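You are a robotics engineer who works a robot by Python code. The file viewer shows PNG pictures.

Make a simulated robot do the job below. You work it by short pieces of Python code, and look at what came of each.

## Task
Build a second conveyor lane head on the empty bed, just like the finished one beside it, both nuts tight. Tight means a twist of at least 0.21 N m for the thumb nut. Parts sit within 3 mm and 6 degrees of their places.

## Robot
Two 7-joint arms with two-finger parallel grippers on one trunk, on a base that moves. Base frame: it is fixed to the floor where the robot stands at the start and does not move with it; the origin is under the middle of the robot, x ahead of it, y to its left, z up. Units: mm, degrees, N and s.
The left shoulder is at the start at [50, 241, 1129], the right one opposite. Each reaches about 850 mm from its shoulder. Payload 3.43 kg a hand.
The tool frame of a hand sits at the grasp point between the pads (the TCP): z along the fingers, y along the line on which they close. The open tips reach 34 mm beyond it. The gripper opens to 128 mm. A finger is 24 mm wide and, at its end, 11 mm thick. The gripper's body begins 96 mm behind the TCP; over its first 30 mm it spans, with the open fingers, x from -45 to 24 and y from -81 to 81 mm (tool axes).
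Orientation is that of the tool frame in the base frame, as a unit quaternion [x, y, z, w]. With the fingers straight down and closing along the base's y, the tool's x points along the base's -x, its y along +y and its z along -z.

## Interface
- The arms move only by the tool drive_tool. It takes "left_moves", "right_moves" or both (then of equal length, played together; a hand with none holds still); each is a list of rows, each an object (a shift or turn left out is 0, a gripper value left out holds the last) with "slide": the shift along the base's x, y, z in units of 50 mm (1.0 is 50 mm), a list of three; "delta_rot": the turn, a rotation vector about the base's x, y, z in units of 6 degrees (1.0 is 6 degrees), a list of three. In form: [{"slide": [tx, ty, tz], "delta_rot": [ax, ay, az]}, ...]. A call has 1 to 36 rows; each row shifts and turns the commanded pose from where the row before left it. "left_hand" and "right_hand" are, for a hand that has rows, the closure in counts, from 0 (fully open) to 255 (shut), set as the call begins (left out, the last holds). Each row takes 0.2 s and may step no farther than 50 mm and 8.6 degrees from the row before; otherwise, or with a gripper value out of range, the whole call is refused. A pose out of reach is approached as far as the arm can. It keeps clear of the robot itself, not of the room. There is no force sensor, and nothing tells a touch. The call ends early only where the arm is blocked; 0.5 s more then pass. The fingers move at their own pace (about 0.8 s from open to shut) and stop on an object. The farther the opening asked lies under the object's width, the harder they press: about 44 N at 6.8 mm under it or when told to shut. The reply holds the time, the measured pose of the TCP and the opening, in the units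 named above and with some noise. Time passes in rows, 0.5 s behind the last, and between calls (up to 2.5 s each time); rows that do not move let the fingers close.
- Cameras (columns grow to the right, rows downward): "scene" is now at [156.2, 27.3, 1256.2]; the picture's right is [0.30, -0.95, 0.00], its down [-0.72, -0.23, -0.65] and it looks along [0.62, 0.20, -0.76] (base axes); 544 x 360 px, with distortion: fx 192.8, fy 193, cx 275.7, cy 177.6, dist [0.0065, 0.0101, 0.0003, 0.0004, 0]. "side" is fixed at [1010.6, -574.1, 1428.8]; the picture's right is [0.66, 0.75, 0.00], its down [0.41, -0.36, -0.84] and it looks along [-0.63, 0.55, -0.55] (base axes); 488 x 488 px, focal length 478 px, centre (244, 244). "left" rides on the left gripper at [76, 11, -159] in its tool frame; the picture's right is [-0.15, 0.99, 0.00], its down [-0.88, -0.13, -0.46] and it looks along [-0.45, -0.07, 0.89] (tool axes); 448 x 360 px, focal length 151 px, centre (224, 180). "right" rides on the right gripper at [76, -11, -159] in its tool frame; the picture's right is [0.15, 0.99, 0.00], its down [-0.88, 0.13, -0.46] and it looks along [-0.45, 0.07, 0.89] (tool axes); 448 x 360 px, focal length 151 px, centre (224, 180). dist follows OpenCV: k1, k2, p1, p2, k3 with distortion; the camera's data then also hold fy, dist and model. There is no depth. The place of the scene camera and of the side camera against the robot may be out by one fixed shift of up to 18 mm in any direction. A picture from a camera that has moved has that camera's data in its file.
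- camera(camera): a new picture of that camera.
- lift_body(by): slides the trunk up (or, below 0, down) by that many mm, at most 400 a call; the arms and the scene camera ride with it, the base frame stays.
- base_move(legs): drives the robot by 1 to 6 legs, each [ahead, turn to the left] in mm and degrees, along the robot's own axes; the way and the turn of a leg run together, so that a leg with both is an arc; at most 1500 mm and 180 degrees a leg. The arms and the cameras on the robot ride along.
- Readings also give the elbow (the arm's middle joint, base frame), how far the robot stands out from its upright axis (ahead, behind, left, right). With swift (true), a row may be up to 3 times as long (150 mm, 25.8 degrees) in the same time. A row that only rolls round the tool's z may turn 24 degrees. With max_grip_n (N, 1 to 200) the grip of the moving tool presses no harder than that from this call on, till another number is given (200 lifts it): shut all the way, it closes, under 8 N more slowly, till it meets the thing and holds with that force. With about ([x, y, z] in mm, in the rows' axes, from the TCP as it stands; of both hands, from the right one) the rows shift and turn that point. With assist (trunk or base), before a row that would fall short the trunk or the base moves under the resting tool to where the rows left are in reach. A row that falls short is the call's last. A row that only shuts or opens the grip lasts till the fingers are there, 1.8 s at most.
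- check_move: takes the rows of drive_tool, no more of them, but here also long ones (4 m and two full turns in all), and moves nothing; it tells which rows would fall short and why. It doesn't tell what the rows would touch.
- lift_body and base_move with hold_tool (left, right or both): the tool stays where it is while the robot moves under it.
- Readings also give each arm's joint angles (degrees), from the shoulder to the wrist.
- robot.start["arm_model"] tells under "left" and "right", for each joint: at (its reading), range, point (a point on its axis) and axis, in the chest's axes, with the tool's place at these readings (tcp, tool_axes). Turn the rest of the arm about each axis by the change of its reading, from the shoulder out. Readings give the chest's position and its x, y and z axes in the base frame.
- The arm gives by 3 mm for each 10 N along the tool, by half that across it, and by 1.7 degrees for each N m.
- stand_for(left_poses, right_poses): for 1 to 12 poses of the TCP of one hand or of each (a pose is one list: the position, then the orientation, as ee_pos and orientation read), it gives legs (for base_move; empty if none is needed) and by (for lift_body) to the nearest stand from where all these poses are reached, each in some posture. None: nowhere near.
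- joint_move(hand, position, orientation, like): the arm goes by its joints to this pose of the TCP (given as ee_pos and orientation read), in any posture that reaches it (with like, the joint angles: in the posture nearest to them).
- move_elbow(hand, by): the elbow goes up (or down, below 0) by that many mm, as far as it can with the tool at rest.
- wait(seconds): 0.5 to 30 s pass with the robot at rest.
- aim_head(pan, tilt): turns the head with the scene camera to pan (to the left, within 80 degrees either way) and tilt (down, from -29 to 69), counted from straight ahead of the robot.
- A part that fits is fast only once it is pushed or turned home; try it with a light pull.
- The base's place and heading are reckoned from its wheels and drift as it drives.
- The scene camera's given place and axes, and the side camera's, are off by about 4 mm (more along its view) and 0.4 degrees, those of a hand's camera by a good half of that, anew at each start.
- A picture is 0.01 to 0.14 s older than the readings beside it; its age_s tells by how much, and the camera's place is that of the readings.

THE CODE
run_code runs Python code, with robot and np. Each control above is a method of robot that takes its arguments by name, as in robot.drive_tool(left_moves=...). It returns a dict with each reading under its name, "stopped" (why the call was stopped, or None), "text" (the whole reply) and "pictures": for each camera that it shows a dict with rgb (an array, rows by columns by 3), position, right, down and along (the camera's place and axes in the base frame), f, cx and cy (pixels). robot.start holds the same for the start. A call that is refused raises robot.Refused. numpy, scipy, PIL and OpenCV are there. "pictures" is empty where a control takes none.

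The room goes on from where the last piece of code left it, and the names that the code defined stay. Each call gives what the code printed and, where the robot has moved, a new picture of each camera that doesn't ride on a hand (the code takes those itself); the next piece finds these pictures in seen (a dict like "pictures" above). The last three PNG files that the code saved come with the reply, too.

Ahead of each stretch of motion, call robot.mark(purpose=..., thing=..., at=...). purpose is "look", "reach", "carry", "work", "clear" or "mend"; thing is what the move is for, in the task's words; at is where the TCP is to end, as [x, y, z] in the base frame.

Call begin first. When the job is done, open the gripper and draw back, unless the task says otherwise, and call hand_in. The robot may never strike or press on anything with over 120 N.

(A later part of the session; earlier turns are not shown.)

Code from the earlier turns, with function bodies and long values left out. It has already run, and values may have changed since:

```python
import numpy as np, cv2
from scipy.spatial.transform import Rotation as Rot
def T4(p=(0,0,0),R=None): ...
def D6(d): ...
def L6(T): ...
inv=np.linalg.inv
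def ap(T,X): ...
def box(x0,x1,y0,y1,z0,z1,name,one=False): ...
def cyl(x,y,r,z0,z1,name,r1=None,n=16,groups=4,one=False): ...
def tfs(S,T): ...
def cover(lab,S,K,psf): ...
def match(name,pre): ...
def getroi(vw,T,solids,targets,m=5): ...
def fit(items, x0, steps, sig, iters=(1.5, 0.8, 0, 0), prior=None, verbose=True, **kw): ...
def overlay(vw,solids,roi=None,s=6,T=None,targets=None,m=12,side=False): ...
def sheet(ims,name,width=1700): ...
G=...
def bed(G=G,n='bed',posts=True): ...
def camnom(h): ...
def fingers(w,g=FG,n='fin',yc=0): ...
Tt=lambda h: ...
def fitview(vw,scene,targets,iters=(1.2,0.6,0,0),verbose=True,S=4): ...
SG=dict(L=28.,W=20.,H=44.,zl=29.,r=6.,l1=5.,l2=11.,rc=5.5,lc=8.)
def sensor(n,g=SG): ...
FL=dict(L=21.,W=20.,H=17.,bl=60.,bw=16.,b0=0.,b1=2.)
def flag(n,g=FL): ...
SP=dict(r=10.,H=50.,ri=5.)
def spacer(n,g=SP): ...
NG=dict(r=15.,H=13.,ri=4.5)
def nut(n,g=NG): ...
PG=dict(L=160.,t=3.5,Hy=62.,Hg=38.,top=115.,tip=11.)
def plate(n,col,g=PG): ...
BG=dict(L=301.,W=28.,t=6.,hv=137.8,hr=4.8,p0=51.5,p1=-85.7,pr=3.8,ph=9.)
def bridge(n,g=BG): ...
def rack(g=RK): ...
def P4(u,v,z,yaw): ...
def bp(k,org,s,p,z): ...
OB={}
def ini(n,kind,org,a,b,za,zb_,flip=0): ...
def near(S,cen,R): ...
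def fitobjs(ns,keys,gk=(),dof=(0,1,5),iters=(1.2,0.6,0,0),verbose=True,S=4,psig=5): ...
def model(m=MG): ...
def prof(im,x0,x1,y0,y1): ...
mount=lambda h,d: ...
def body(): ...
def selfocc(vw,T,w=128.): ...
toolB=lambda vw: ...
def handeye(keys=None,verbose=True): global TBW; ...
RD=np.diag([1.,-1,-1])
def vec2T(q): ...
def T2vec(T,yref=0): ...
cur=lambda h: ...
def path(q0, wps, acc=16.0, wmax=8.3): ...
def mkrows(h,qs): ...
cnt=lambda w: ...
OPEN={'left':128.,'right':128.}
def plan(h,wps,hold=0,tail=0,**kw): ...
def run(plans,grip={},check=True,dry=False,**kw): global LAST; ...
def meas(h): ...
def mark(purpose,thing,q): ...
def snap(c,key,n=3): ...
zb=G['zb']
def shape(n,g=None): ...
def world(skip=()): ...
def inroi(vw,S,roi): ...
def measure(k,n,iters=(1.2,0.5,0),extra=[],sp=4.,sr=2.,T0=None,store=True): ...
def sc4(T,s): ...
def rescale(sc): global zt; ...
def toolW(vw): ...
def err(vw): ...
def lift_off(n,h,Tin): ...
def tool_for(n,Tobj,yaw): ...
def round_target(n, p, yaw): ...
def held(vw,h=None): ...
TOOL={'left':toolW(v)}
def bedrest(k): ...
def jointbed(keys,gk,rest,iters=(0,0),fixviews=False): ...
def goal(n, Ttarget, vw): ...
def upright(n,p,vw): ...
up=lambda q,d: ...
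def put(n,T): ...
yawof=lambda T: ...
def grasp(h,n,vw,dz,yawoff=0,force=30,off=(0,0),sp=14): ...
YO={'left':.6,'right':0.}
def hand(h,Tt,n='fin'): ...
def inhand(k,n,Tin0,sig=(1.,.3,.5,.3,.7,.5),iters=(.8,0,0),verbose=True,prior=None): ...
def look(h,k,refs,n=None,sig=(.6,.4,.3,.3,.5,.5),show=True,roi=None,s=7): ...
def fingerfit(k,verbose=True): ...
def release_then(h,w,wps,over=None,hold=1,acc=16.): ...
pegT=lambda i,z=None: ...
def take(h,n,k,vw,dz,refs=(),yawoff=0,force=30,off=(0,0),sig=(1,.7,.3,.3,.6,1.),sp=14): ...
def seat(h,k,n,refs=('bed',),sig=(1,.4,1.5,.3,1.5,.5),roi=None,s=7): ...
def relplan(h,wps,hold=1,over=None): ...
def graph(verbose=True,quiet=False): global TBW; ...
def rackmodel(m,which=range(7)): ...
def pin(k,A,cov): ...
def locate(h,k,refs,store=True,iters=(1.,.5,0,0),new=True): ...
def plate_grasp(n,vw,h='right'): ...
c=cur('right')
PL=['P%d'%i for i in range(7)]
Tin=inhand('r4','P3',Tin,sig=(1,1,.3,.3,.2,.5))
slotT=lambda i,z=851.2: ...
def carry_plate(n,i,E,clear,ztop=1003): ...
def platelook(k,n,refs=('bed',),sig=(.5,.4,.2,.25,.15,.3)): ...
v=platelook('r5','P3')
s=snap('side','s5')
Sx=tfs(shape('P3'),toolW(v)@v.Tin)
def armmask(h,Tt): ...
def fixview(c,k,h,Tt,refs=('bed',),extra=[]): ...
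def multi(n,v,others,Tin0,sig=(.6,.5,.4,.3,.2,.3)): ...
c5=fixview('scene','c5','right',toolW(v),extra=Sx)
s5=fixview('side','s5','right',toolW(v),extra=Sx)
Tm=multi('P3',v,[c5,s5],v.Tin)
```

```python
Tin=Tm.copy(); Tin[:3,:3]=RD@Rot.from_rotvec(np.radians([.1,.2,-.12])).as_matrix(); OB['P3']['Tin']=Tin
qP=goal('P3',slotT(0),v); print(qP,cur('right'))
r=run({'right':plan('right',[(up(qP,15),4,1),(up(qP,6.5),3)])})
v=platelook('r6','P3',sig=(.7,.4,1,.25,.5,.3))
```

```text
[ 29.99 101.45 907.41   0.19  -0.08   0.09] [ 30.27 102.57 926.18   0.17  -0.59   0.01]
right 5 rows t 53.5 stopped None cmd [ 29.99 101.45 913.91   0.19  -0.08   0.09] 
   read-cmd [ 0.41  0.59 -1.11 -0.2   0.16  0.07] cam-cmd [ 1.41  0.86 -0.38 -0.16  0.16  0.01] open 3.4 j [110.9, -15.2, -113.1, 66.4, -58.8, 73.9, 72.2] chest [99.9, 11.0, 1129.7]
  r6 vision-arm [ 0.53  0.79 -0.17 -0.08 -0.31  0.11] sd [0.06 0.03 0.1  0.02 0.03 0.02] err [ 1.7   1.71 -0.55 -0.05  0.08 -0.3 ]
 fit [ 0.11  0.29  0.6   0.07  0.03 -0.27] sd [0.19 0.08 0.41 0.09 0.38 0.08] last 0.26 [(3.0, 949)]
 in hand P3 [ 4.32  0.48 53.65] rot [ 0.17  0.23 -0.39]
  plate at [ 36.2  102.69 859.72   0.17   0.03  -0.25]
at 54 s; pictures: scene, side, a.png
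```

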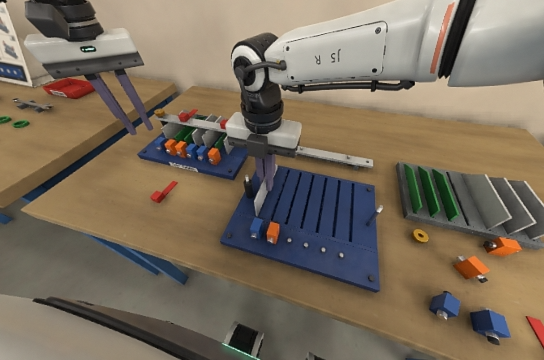

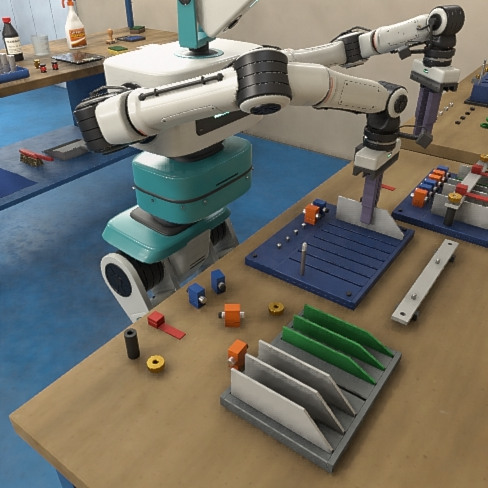

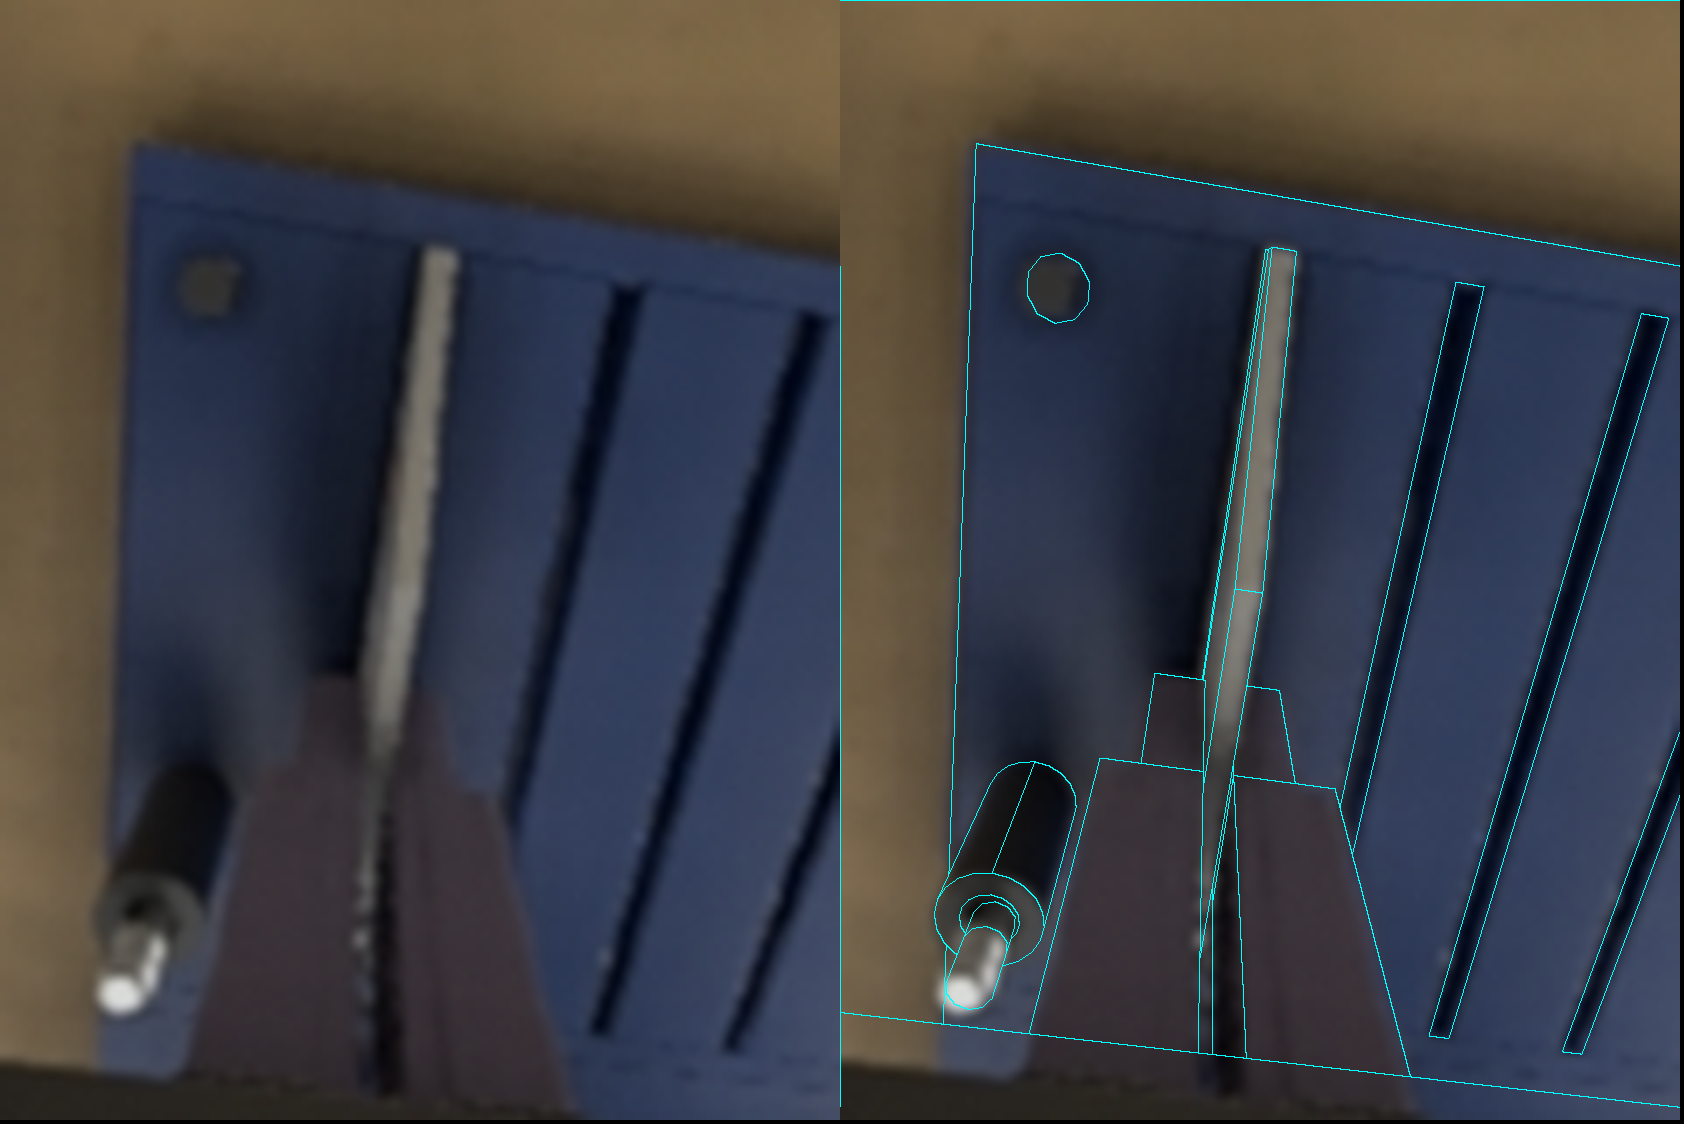

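```python
r=run({'right':plan('right',[(up(qP,-3)+[-.3,0,0,0,0,0],3.5)])})
v=platelook('r7','P3',sig=(.7,.4,1,.25,.5,.3))
s=snap('side','s7b'); Sx=tfs(shape('P3'),slotT(0))
sheet([overlay(s,world()+Sx+hand('right',toolW(v)),targets=('P3_',),s=9,side=True,m=8)],'b.png',1900)
```

```text
right 3 rows t 54.5 stopped None cmd [ 29.69 101.45 904.41   0.19  -0.08   0.09] 
   read-cmd [ 0.24  0.38  1.89 -0.31  0.02 -0.15] cam-cmd [ 1.21  1.06  1.17 -0.26  0.14 -0.18] open 3.4 j [110.3, -15.3, -113.6, 66.8, -59.4, 73.0, 72.6] chest [99.8, 10.8, 1129.9]
  r7 vision-arm [ 0.71  0.64  0.92  0.01 -0.29  0.19] sd [0.07 0.04 0.1  0.02 0.03 0.02] err [ 1.7   1.69  2.09 -0.07  0.15 -0.47]
 fit [ 0.05  0.06  0.54 -0.05 -0.11 -0.04] sd [0.2  0.09 0.32 0.11 0.4  0.08] last 0.16 [(3.1, 937)]
 in hand P3 [ 4.33  0.78 53.71] rot [ 0.05  0.09 -0.16]
  plate at [ 36.07 102.44 852.82   0.12  -0.28  -0.03]
at 55 s; pictures: scene, side, a.png, b.png
```

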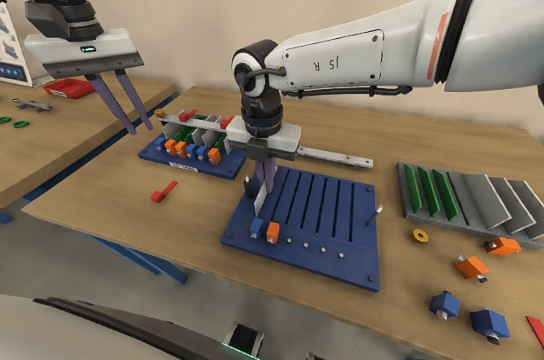

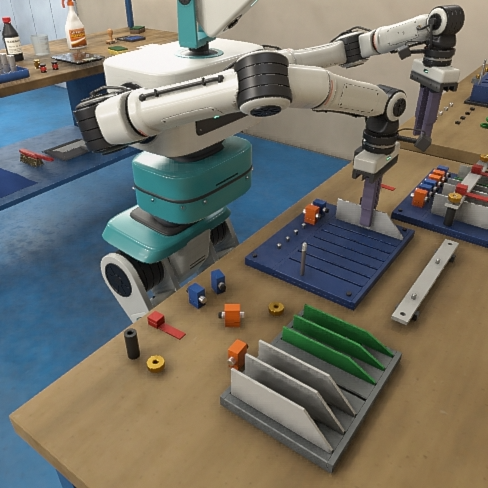

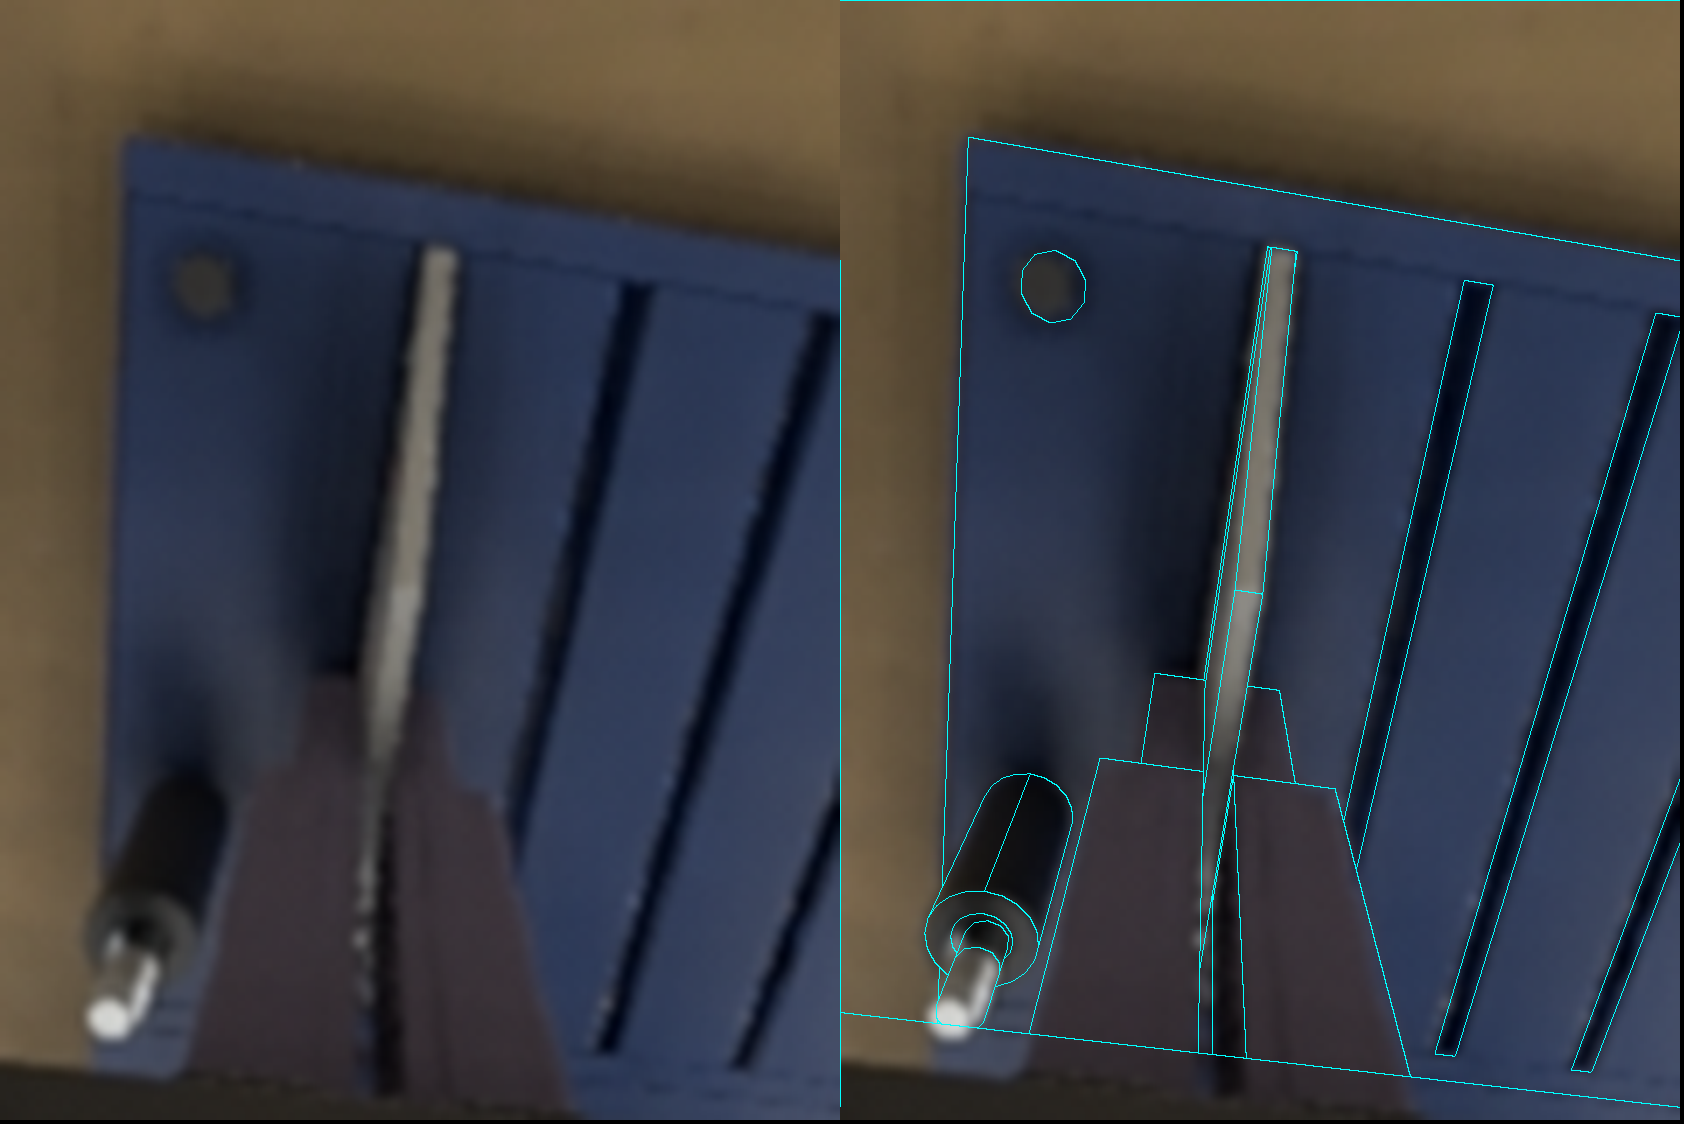

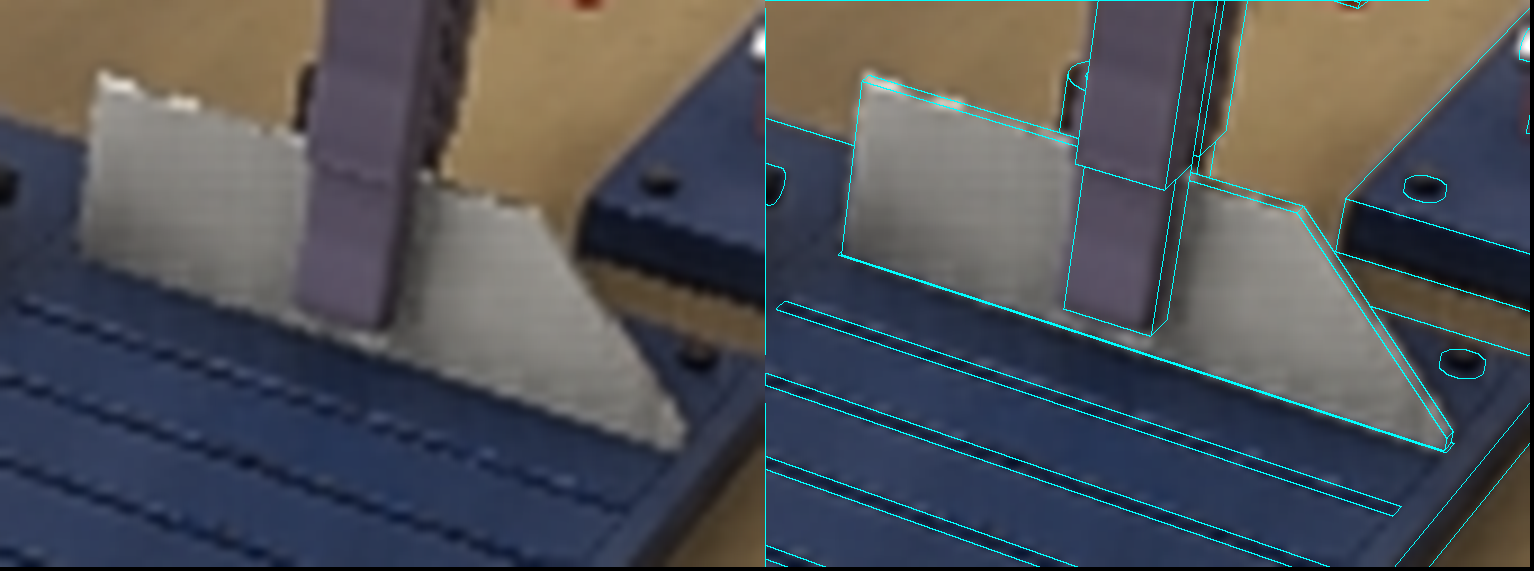

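```python
slotT=lambda i,z=851.4:P4(35.75,(3-i)*G['pitch'],z,0)
put('P3',slotT(0)); placed=['P3']
ER=np.array([1.,.8,-1.,.03,0,-.2]); EB=np.array([1.4,1.7,-1.3,-.06,.05,-.3])
def next_plate(n,over=3.):
    c=cur('right'); p=ap(OB[n]['T'],[-5,0,0]); q=np.array([p[0],p[1]+.6,906,0,0,0])-ER
    mark('reach','grey guide' if OB[n]['col']=='y' else 'green guide',q)
    qs=relplan('right',[(np.r_[c[:2],985,c[3:]],25,28),(up(q,79),46,30),(q,20)],over=over)
    r=run({'right':qs},grip={'right':22})
    return r
def grip_plate(n,k):
    inrack=[p for p in PL if p not in placed]
    v=locate('right',k+'a',['rack','bed','BR']+inrack,store=False); t=T2vec(toolW(v)); d=OB[n]['T'][1,3]+.6-t[1]; print('  tool',t,'shift',d)
    assert abs(d)<4
    c=cur('right'); r=run({'right':[c+[0,d,0,0,0,0]]*4},grip={'right':0},max_grip_n=35)
    assert 2<OPEN['right']<5
    v=locate('right',k+'b',['rack','bed','BR']+[p for p in inrack if p!=n],store=False)
    Tin=inv(toolW(v))@OB[n]['T']; print('  expected',Tin[:3,3],L6(T4(R=RD)@Tin)[3:]); rv=L6(T4(R=RD)@Tin)[3:]
    Tin[:3,:3]=RD@Rot.from_rotvec(np.radians([.1,rv[1],-.15])).as_matrix(); Tin[1,3]=.65
    Tin=inhand(k+'b',n,Tin,sig=(.8,.3,.2,.1,.15,.15)); lift_off(n,'right',Tin); TOOL['right']=toolW(v)
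    sheet([overlay(v,world()+held(v,'right')+hand('right',toolW(v)),roi=(150,60,330,220),s=5,side=True)],'a.png',1900)
    return v
r=next_plate('P0'); v=grip_plate('P0','p0')
```

```text
right 18 rows t 58.5 stopped None cmd [ 141.22 -238.02  907.     -0.03    0.      0.2 ] 
   read-cmd [1.74 0.77 0.55 0.13 0.09 0.08] cam-cmd [ 0.76  0.78  0.84  0.12 -0.03  0.08] open 22.1 j [111.1, 30.0, -121.4, 78.6, -67.3, 74.8, 39.7] chest [99.9, 10.8, 1130.0]
  p0a vision-arm [ 0.81 -0.04 -1.67  0.07 -0.02 -0.05] sd [0.01 0.02 0.01 0.01 0.02 0.01] err [ 1.56  0.69 -0.83  0.06  0.04  0.06]
  tool [ 142.78 -237.33  906.17    0.03    0.04    0.26] shift 0.11405282442257203
right 4 rows t 60.0 stopped None cmd [ 141.22 -237.91  907.     -0.03   -0.      0.2 ] 
   read-cmd [0.65 0.39 1.35 0.13 0.09 0.08] cam-cmd [ 1.77  0.28 -0.16  0.07 -0.03  0.08] open 2.7 j [111.1, 30.0, -121.4, 78.6, -67.2, 74.9, 39.7] chest [99.9, 10.9, 1130.0]
  p0b vision-arm [-0.27  0.47  0.07  0.05  0.03  0.01] sd [0.01 0.02 0.01 0.01 0.02 0.01] err [ 1.52  0.71 -0.09  0.09  0.02  0.11]
  expected [ 4.78  0.64 55.69] [-0.02 -0.31 -0.06]
 fit [ 0.33 -0.06 -0.   -0.    0.01  0.13] sd [0.66 0.1  0.2  0.1  0.15 0.11] last 0.15 [(3.2, 782)]
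 in hand P0 [ 5.11  0.71 55.69] rot [ 0.1  -0.3  -0.02]
at 60 s; pictures: scene, side, a.png
```

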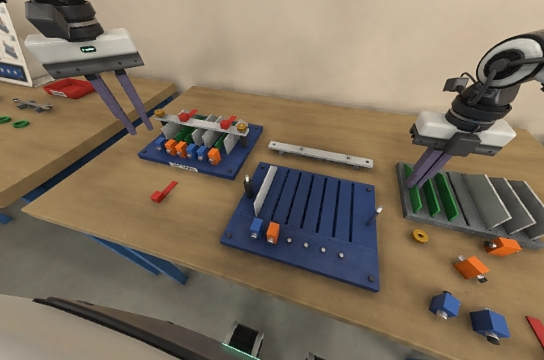

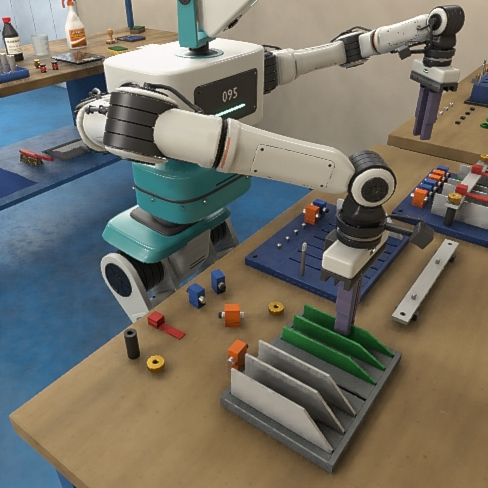

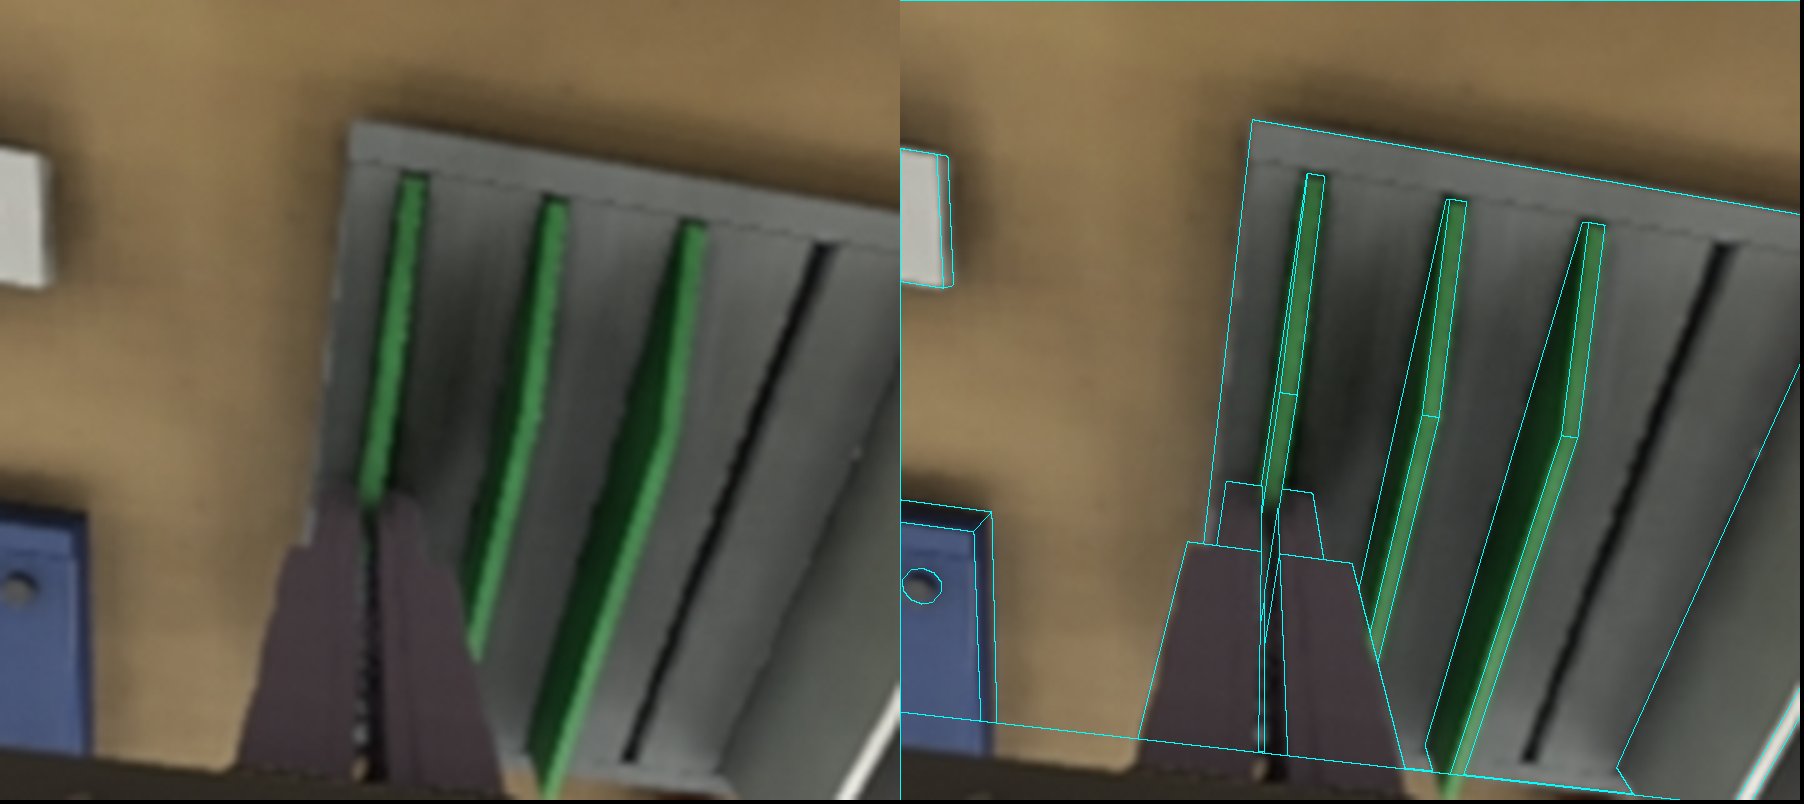

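```python
def hover_plate(n,i,k,clear=6):
    r=carry_plate(n,i,EB,clear)
    v=locate('right',k+'c',['bed']+placed,store=False); Tt=toolW(v); Sx=tfs(shape(n),Tt@OB[n]['Tin'])
    c_=fixview('scene',k+'cs','right',Tt,extra=Sx); s_=fixview('side',k+'cd','right',Tt,extra=Sx)
    Tm=multi(n,v,[c_,s_],OB[n]['Tin'],sig=(.8,.3,.6,.12,.25,.15)); OB[n]['Tin']=Tm; print('  target',slotT(i)[:3,3])
    S=world()+tfs(shape(n),Tt@Tm)+hand('right',Tt)
    sheet([overlay(v,S,roi=(180,60,280,220),s=5,side=True)]+[overlay(x_,S,targets=(n+'_',),s=7,side=True,m=6) for x_ in (s_,c_)],'a.png',1900)
    return v
v=hover_plate('P0',1,'p0')
```

```text
right 16 rows t 63.5 stopped None cmd [ 29.53  67.33 924.71   0.08  -0.15   0.6 ] 
   read-cmd [ 0.35 -1.26 -0.49 -0.2   0.05  0.04] cam-cmd [ 1.35 -0.88  1.44 -0.09  0.03 -0.  ] open 2.7 j [114.0, -8.9, -113.7, 74.2, -57.6, 72.8, 72.2] chest [100.0, 10.8, 1129.4]
  p0c vision-arm [ 0.31  0.7  -2.08  0.02 -0.17  0.04] sd [0.05 0.02 0.07 0.02 0.03 0.01] err [ 1.53 -0.2  -0.63 -0.05  0.05 -0.17]
 fit [-0.78  0.1   1.24  0.07  0.13 -0.15] sd [0.14 0.06 0.14 0.1  0.13 0.06] last 0.16 [(2.2, 807), (4.4, 379), (3.8, 972)]
  multi: in hand [ 4.28  0.59 54.45] [ 0.17 -0.16 -0.17] at [ 34.94  66.45 869.6    0.07   0.26  -0.14]
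  target [ 35.75  68.22 851.4 ]
at 64 s; pictures: scene, side, a.png
```

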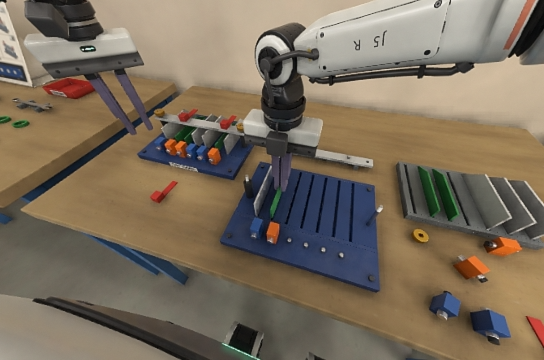

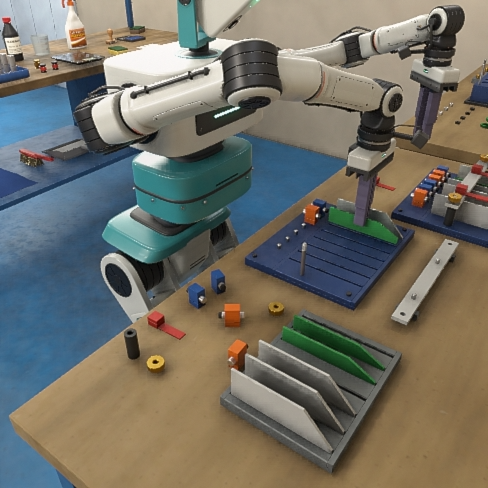

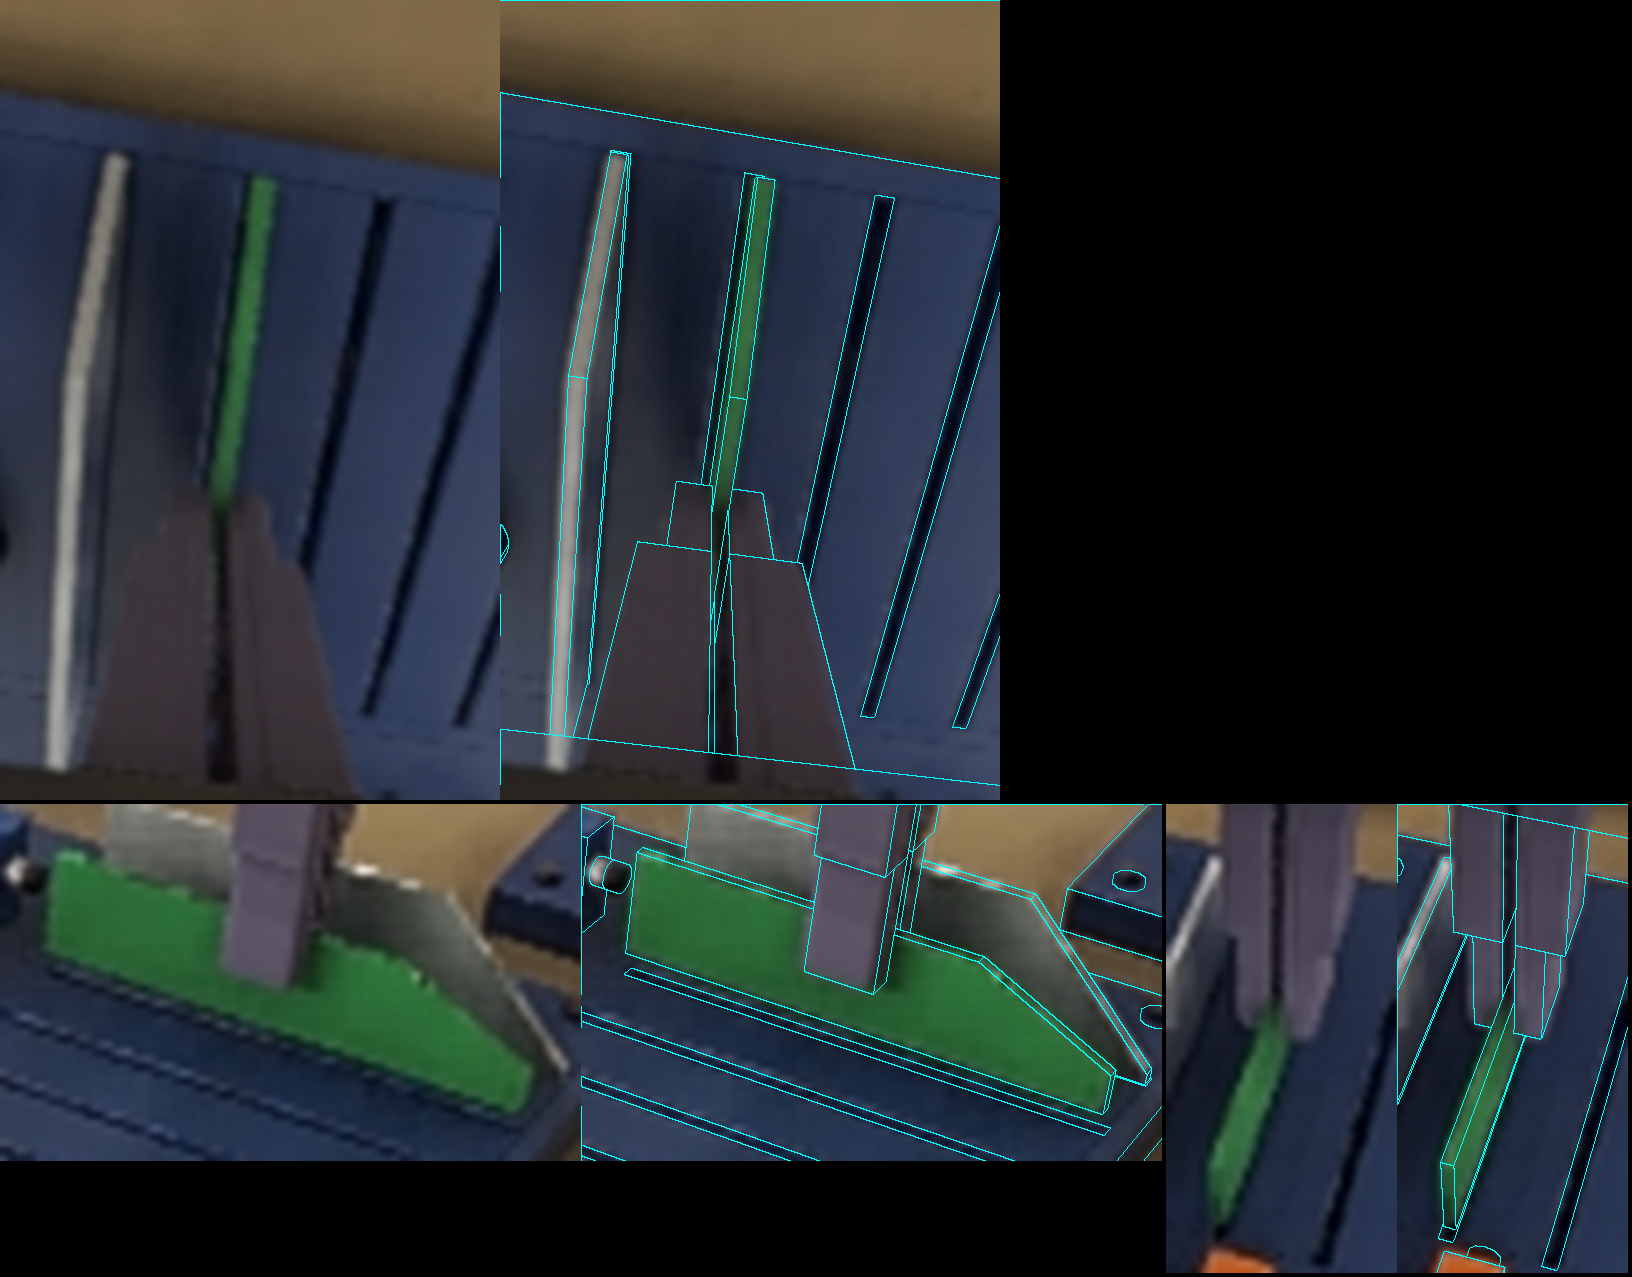

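```python
def enter_plate(n,i,k,v):
    global qP
    qP=goal(n,slotT(i),v); c=cur('right'); print('  corr',qP-c); h0=c[2]-qP[2]
    r=run({'right':plan('right',[(up(qP,max(h0-2.5,14)),3,1),(up(qP,6.),3)])})
    return check_plate(n,i,k+'e')
def check_plate(n,i,k):
    v=locate('right',k,['bed']+placed,store=False,iters=(.6,0,0)); Tt=toolW(v); P=L6(Tt@OB[n]['Tin']); print('  plate (no slip) at',P,'target',slotT(i)[:3,3])
    v.z=P[2]; return v
def seat_plate(n,i,k,v):
    r=run({'right':plan('right',[(up(qP,-2.5),4)])})
    v=check_plate(n,i,k+'f'); Tt=toolW(v); Sx=tfs(shape(n),Tt@OB[n]['Tin']); s_=snap('side',k+'fd')
    S=world()+tfs(shape(n),slotT(i))+hand('right',Tt)
    sheet([overlay(v,S,roi=(180,60,280,220),s=5,side=True),overlay(s_,S,targets=(n+'_',),s=7,side=True,m=6)],'a.png',1900)
    return v
v=enter_plate('P0',1,'p0',v)
if v.z<860.3: v=seat_plate('P0',1,'p0',v)
```

```text
corr [  0.56   1.83 -18.22   0.14  -0.07  -0.26]
right 5 rows t 64.9 stopped None cmd [ 30.09  69.15 912.49   0.22  -0.21   0.34] 
   read-cmd [ 1.61 -2.28  0.73 -0.34  0.12  0.31] cam-cmd [ 1.   -0.49  1.14 -0.27  0.09  0.32] open 2.7 j [112.8, -9.6, -114.5, 73.8, -58.3, 71.8, 72.3] chest [99.9, 10.8, 1129.4]
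  p0e vision-arm [ 0.86  0.59 -1.41 -0.   -0.26  0.12] sd [0.05 0.02 0.07 0.02 0.03 0.01] err [ 1.65  0.1  -0.27 -0.15  0.09  0.05]
  plate (no slip) at [ 35.65  68.55 857.75   0.05   0.23  -0.1 ] target [ 35.75  68.22 851.4 ]
right 3 rows t 65.8 stopped None cmd [ 30.09  69.15 903.99   0.22  -0.21   0.34] 
   read-cmd [ 0.54 -1.53  3.43 -0.23 -0.04 -0.02] cam-cmd [ 2.39  0.25  4.9  -0.34 -0.06 -0.1 ] open 2.7 j [112.3, -9.9, -115.0, 73.6, -58.9, 71.3, 72.5] chest [99.6, 10.5, 1129.5]
  p0f vision-arm [ 0.17  0.06 -1.98  0.04 -0.17  0.19] sd [0.05 0.02 0.07 0.02 0.03 0.01] err [ 2.43  0.28  2.92 -0.15 -0.02 -0.27]
  plate (no slip) at [ 36.73  68.63 852.47  -0.06  -0.09  -0.1 ] target [ 35.75  68.22 851.4 ]
at 66 s; pictures: scene, side, a.png
```

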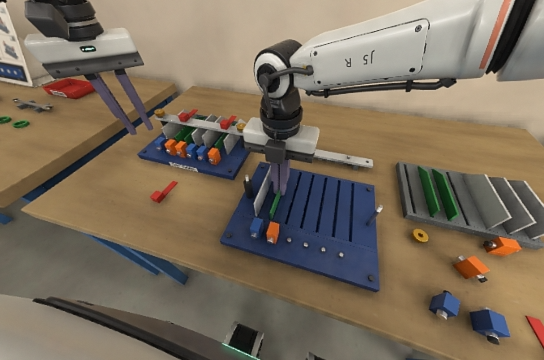

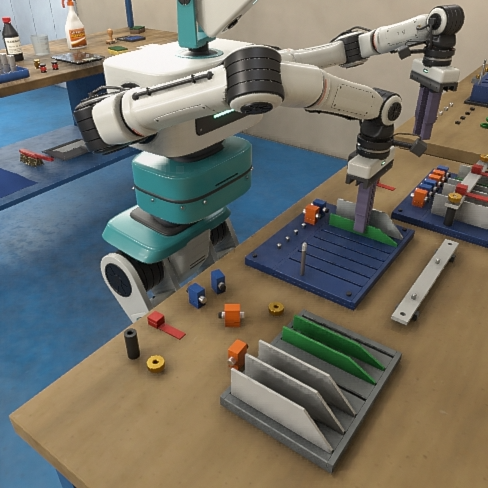

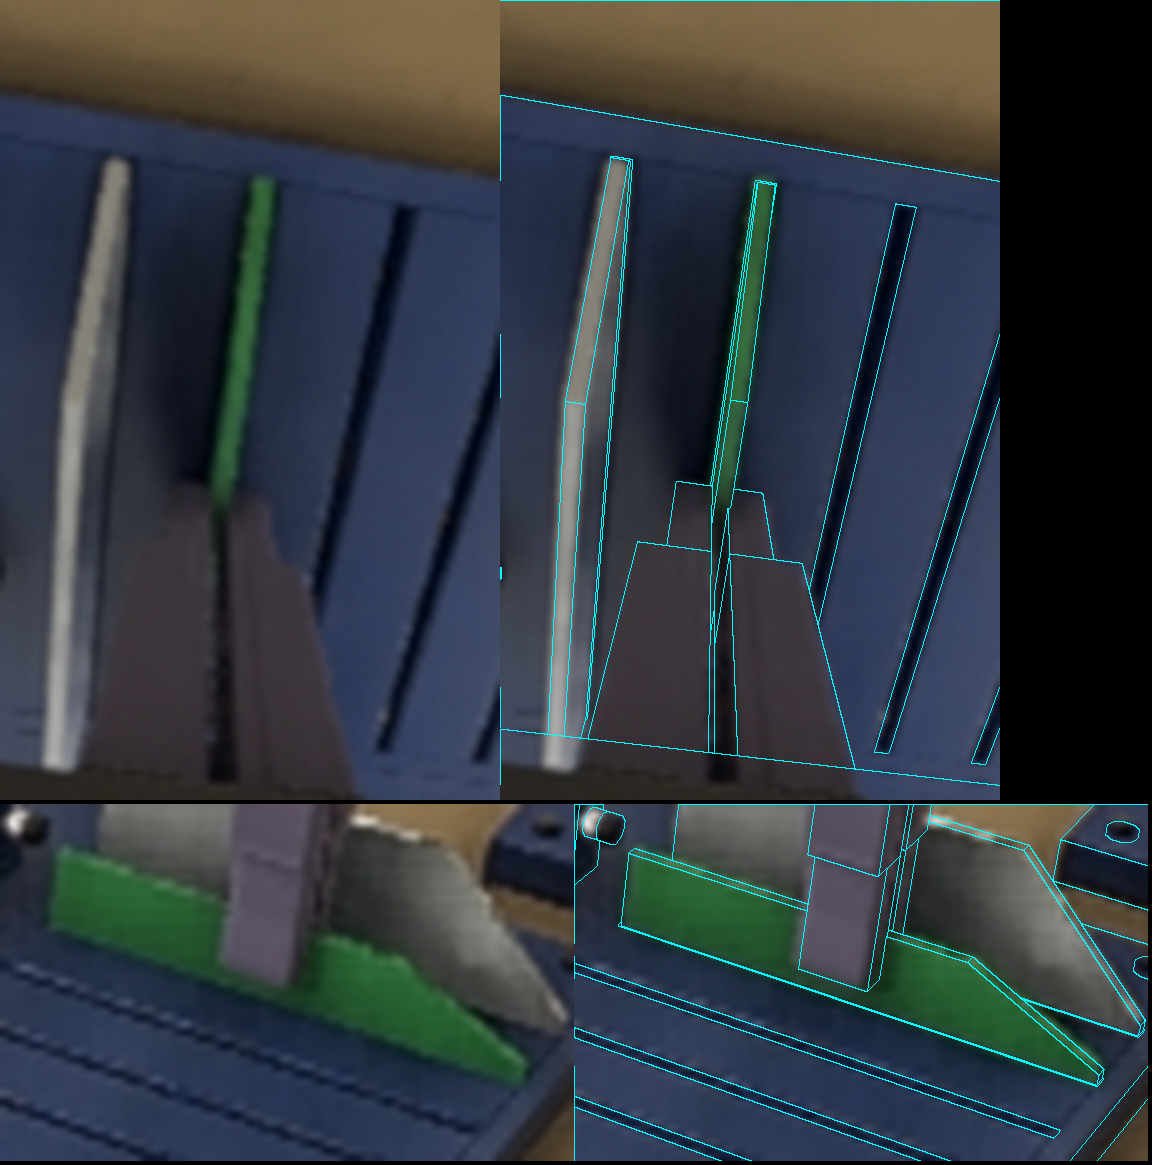

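```python
put('P0',slotT(1)@T4([.5,0,0])); placed.append('P0'); EB=np.array([1.6,.5,-.8,-.1,.05,-.15]); ER=np.array([1.3,.7,-.8,.05,0,0])
r=next_plate('P1'); v=grip_plate('P1','p1'); v=hover_plate('P1',2,'p1')
```

```text
right 18 rows t 69.9 stopped None cmd [ 140.92 -271.83  906.8    -0.05    0.      0.  ] 
   read-cmd [ 1.28 -1.05  0.58 -0.07 -0.05  0.06] cam-cmd [ 2.62 -1.35  1.39  0.02 -0.06  0.07] open 21.9 j [111.3, 34.4, -121.6, 78.9, -68.5, 75.6, 36.2] chest [99.9, 10.9, 1129.5]
  p1a vision-arm [-0.59  0.89 -1.76  0.1  -0.04  0.02] sd [0.02 0.02 0.02 0.01 0.02 0.01] err [ 2.   -0.54 -0.37  0.04  0.04  0.03]
  tool [ 142.92 -272.37  906.43   -0.01    0.04    0.03] shift 1.2366603163602008
right 4 rows t 70.7 stopped None cmd [ 140.92 -270.59  906.8    -0.05   -0.     -0.  ] 
   read-cmd [ 1.22 -1.66  0.48 -0.07 -0.05  0.06] cam-cmd [ 1.65 -2.12  0.14 -0.04 -0.14  0.09] open 3.1 j [111.3, 34.3, -121.6, 79.0, -68.5, 75.5, 36.4] chest [99.9, 10.9, 1129.5]
  p1b vision-arm [ 0.21  1.54 -0.36  0.15  0.01  0.07] sd [0.02 0.02 0.02 0.01 0.02 0.01] err [ 1.86 -0.7  -0.22  0.03  0.02  0.1 ]
  expected [ 4.54  0.45 55.37] [-0.02 -0.1   0.02]
 fit [-0.7  -0.11 -0.    0.01  0.01  0.21] sd [0.58 0.1  0.2  0.1  0.15 0.11] last 0.47 [(3.1, 778)]
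 in hand P1 [ 3.84  0.75 55.37] rot [ 0.11 -0.09  0.06]
right 16 rows t 74.3 stopped None cmd [ 30.4   34.48 923.87   0.04  -0.16   0.24] 
   read-cmd [-2.3  -2.26  0.68 -0.17  0.1  -0.29] cam-cmd [-0.97 -0.58  0.61 -0.1  -0.01 -0.17] open 2.8 j [115.5, -3.0, -114.6, 81.9, -59.3, 70.7, 73.1] chest [99.9, 10.9, 1129.4]
  p1c vision-arm [ 0.46  0.55 -1.23  0.01 -0.09  0.13] sd [0.04 0.02 0.04 0.02 0.03 0.01] err [-0.58 -0.04 -0.62  0.03  0.   -0.26]
 fit [ 0.13  0.08  1.04  0.07 -0.06 -0.15] sd [0.15 0.06 0.13 0.1  0.12 0.06] last 0.26 [(2.4, 795), (4.0, 366), (4.3, 989)]
  multi: in hand [ 3.98  0.65 54.33] [ 0.18 -0.15 -0.1 ] at [ 33.82  33.64 868.93   0.02  -0.17  -0.03]
  target [ 35.75  34.11 851.4 ]
at 74 s; pictures: scene, side, a.png
```

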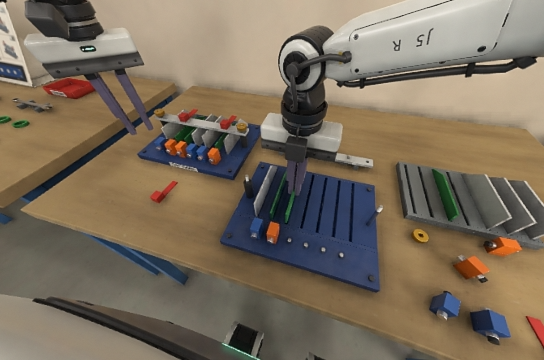

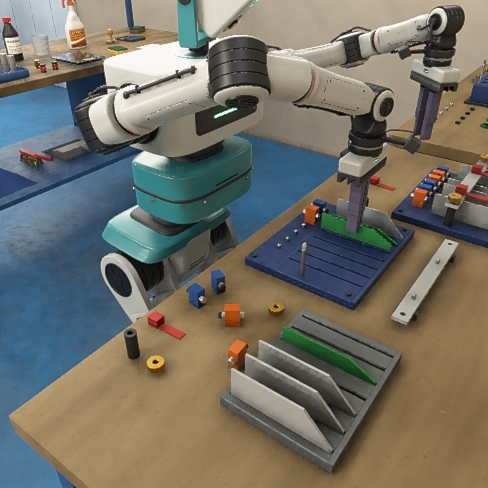

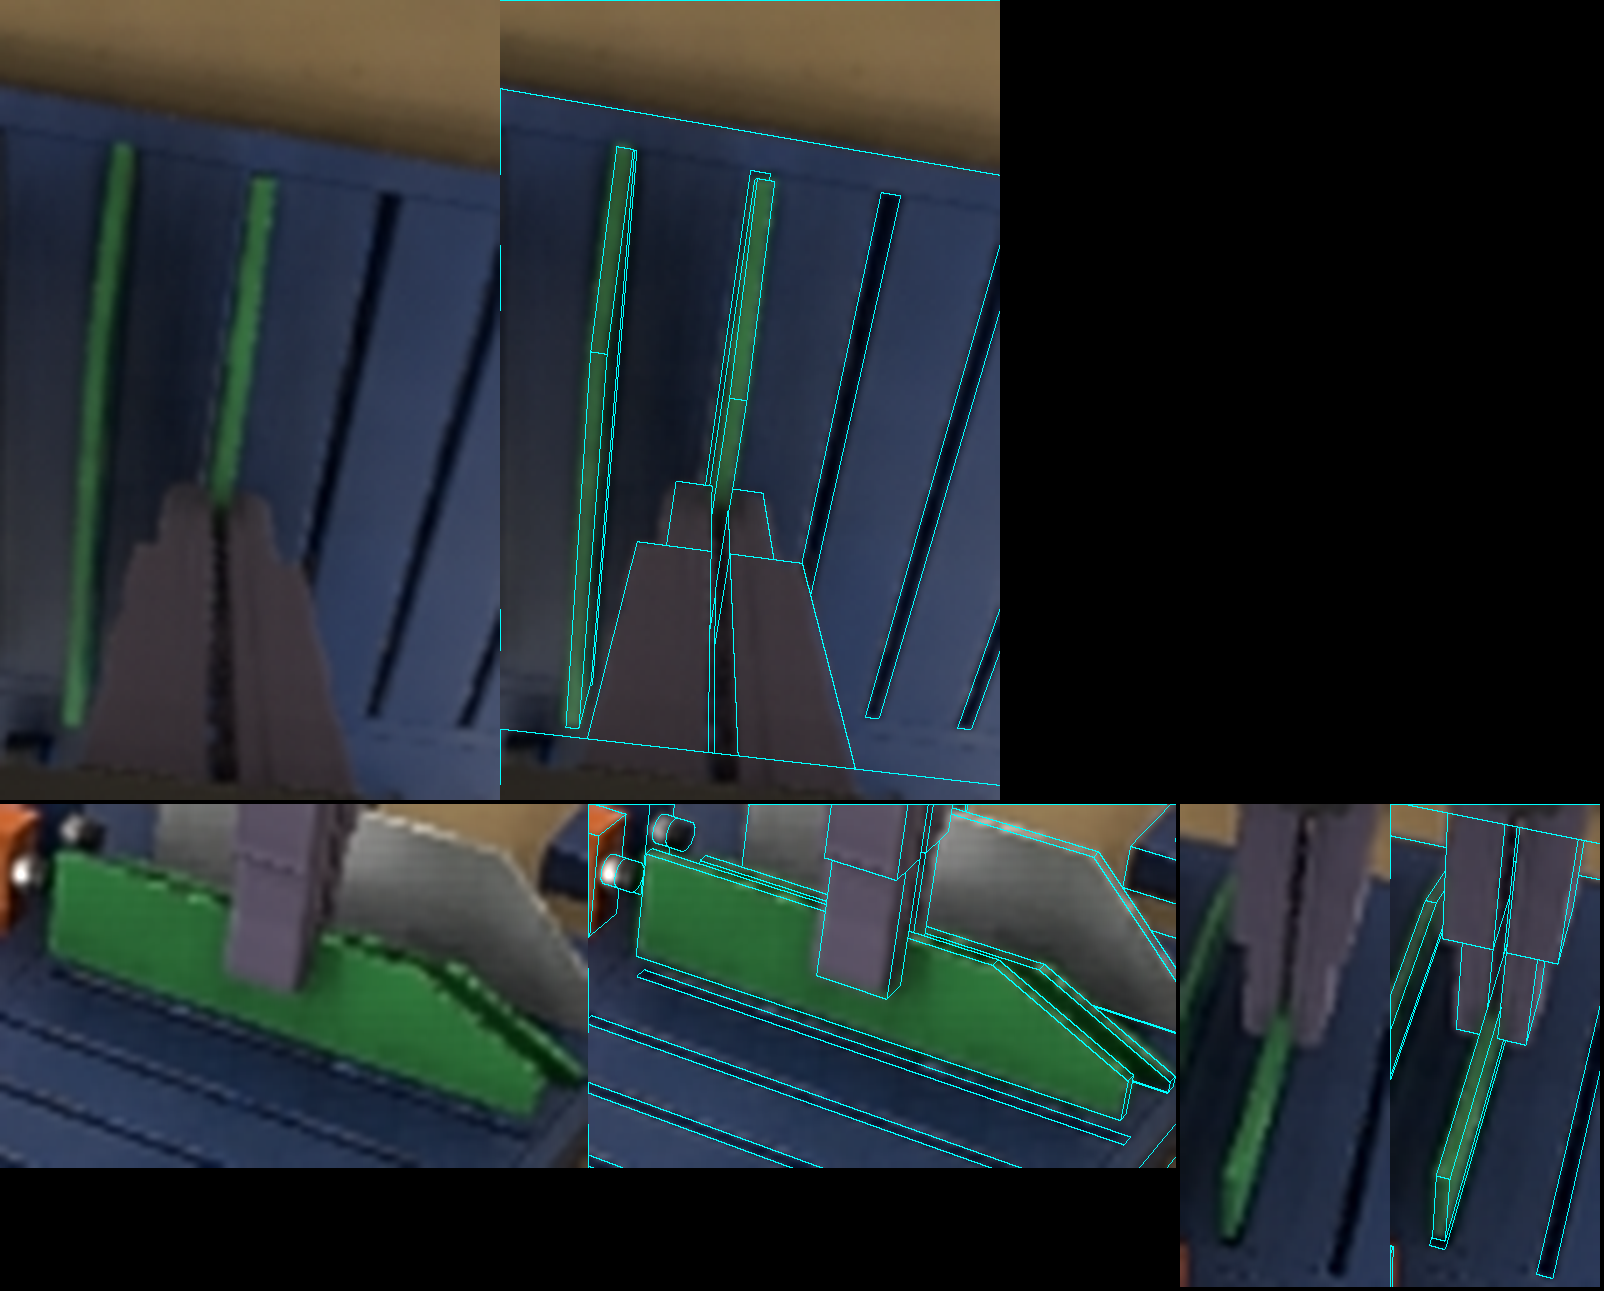

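```python
v=enter_plate('P1',2,'p1',v)
if v.z<860.3: v=seat_plate('P1',2,'p1',v)
```

```text
corr [  2.09   0.49 -17.51   0.03  -0.02   0.17]
right 5 rows t 75.6 stopped None cmd [ 32.48  34.97 912.36   0.07  -0.18   0.41] 
   read-cmd [-0.65  0.18  0.69  0.03 -0.24  0.39] cam-cmd [ 1.39 -0.4  -1.06 -0.03 -0.18  0.32] open 2.8 j [113.7, -3.9, -115.3, 80.1, -59.6, 70.6, 72.2] chest [99.8, 10.8, 1129.4]
  p1e vision-arm [-0.46  0.86 -0.68 -0.02 -0.16  0.05] sd [0.04 0.01 0.04 0.02 0.03 0.01] err [ 0.8   0.48 -1.74  0.02 -0.2   0.16]
  plate (no slip) at [ 36.74  34.44 856.26  -0.2    0.42  -0.01] target [ 35.75  34.11 851.4 ]
right 3 rows t 76.4 stopped None cmd [ 32.48  34.97 903.86   0.07  -0.18   0.41] 
   read-cmd [-1.08 -0.35  4.39 -0.08 -0.08 -0.21] cam-cmd [ 0.05  0.32  2.89 -0.14 -0.15 -0.31] open 2.8 j [113.5, -4.0, -115.8, 80.7, -60.4, 69.6, 72.9] chest [100.0, 10.9, 1128.3]
  p1f vision-arm [ 0.33  0.12 -0.29  0.   -0.02  0.11] sd [0.04 0.01 0.04 0.02 0.03 0.01] err [ 0.36  0.43  2.59 -0.03 -0.14 -0.33]
  plate (no slip) at [ 36.76  34.44 852.12  -0.15  -0.07  -0.06] target [ 35.75  34.11 851.4 ]
at 76 s; pictures: scene, side, a.png
```

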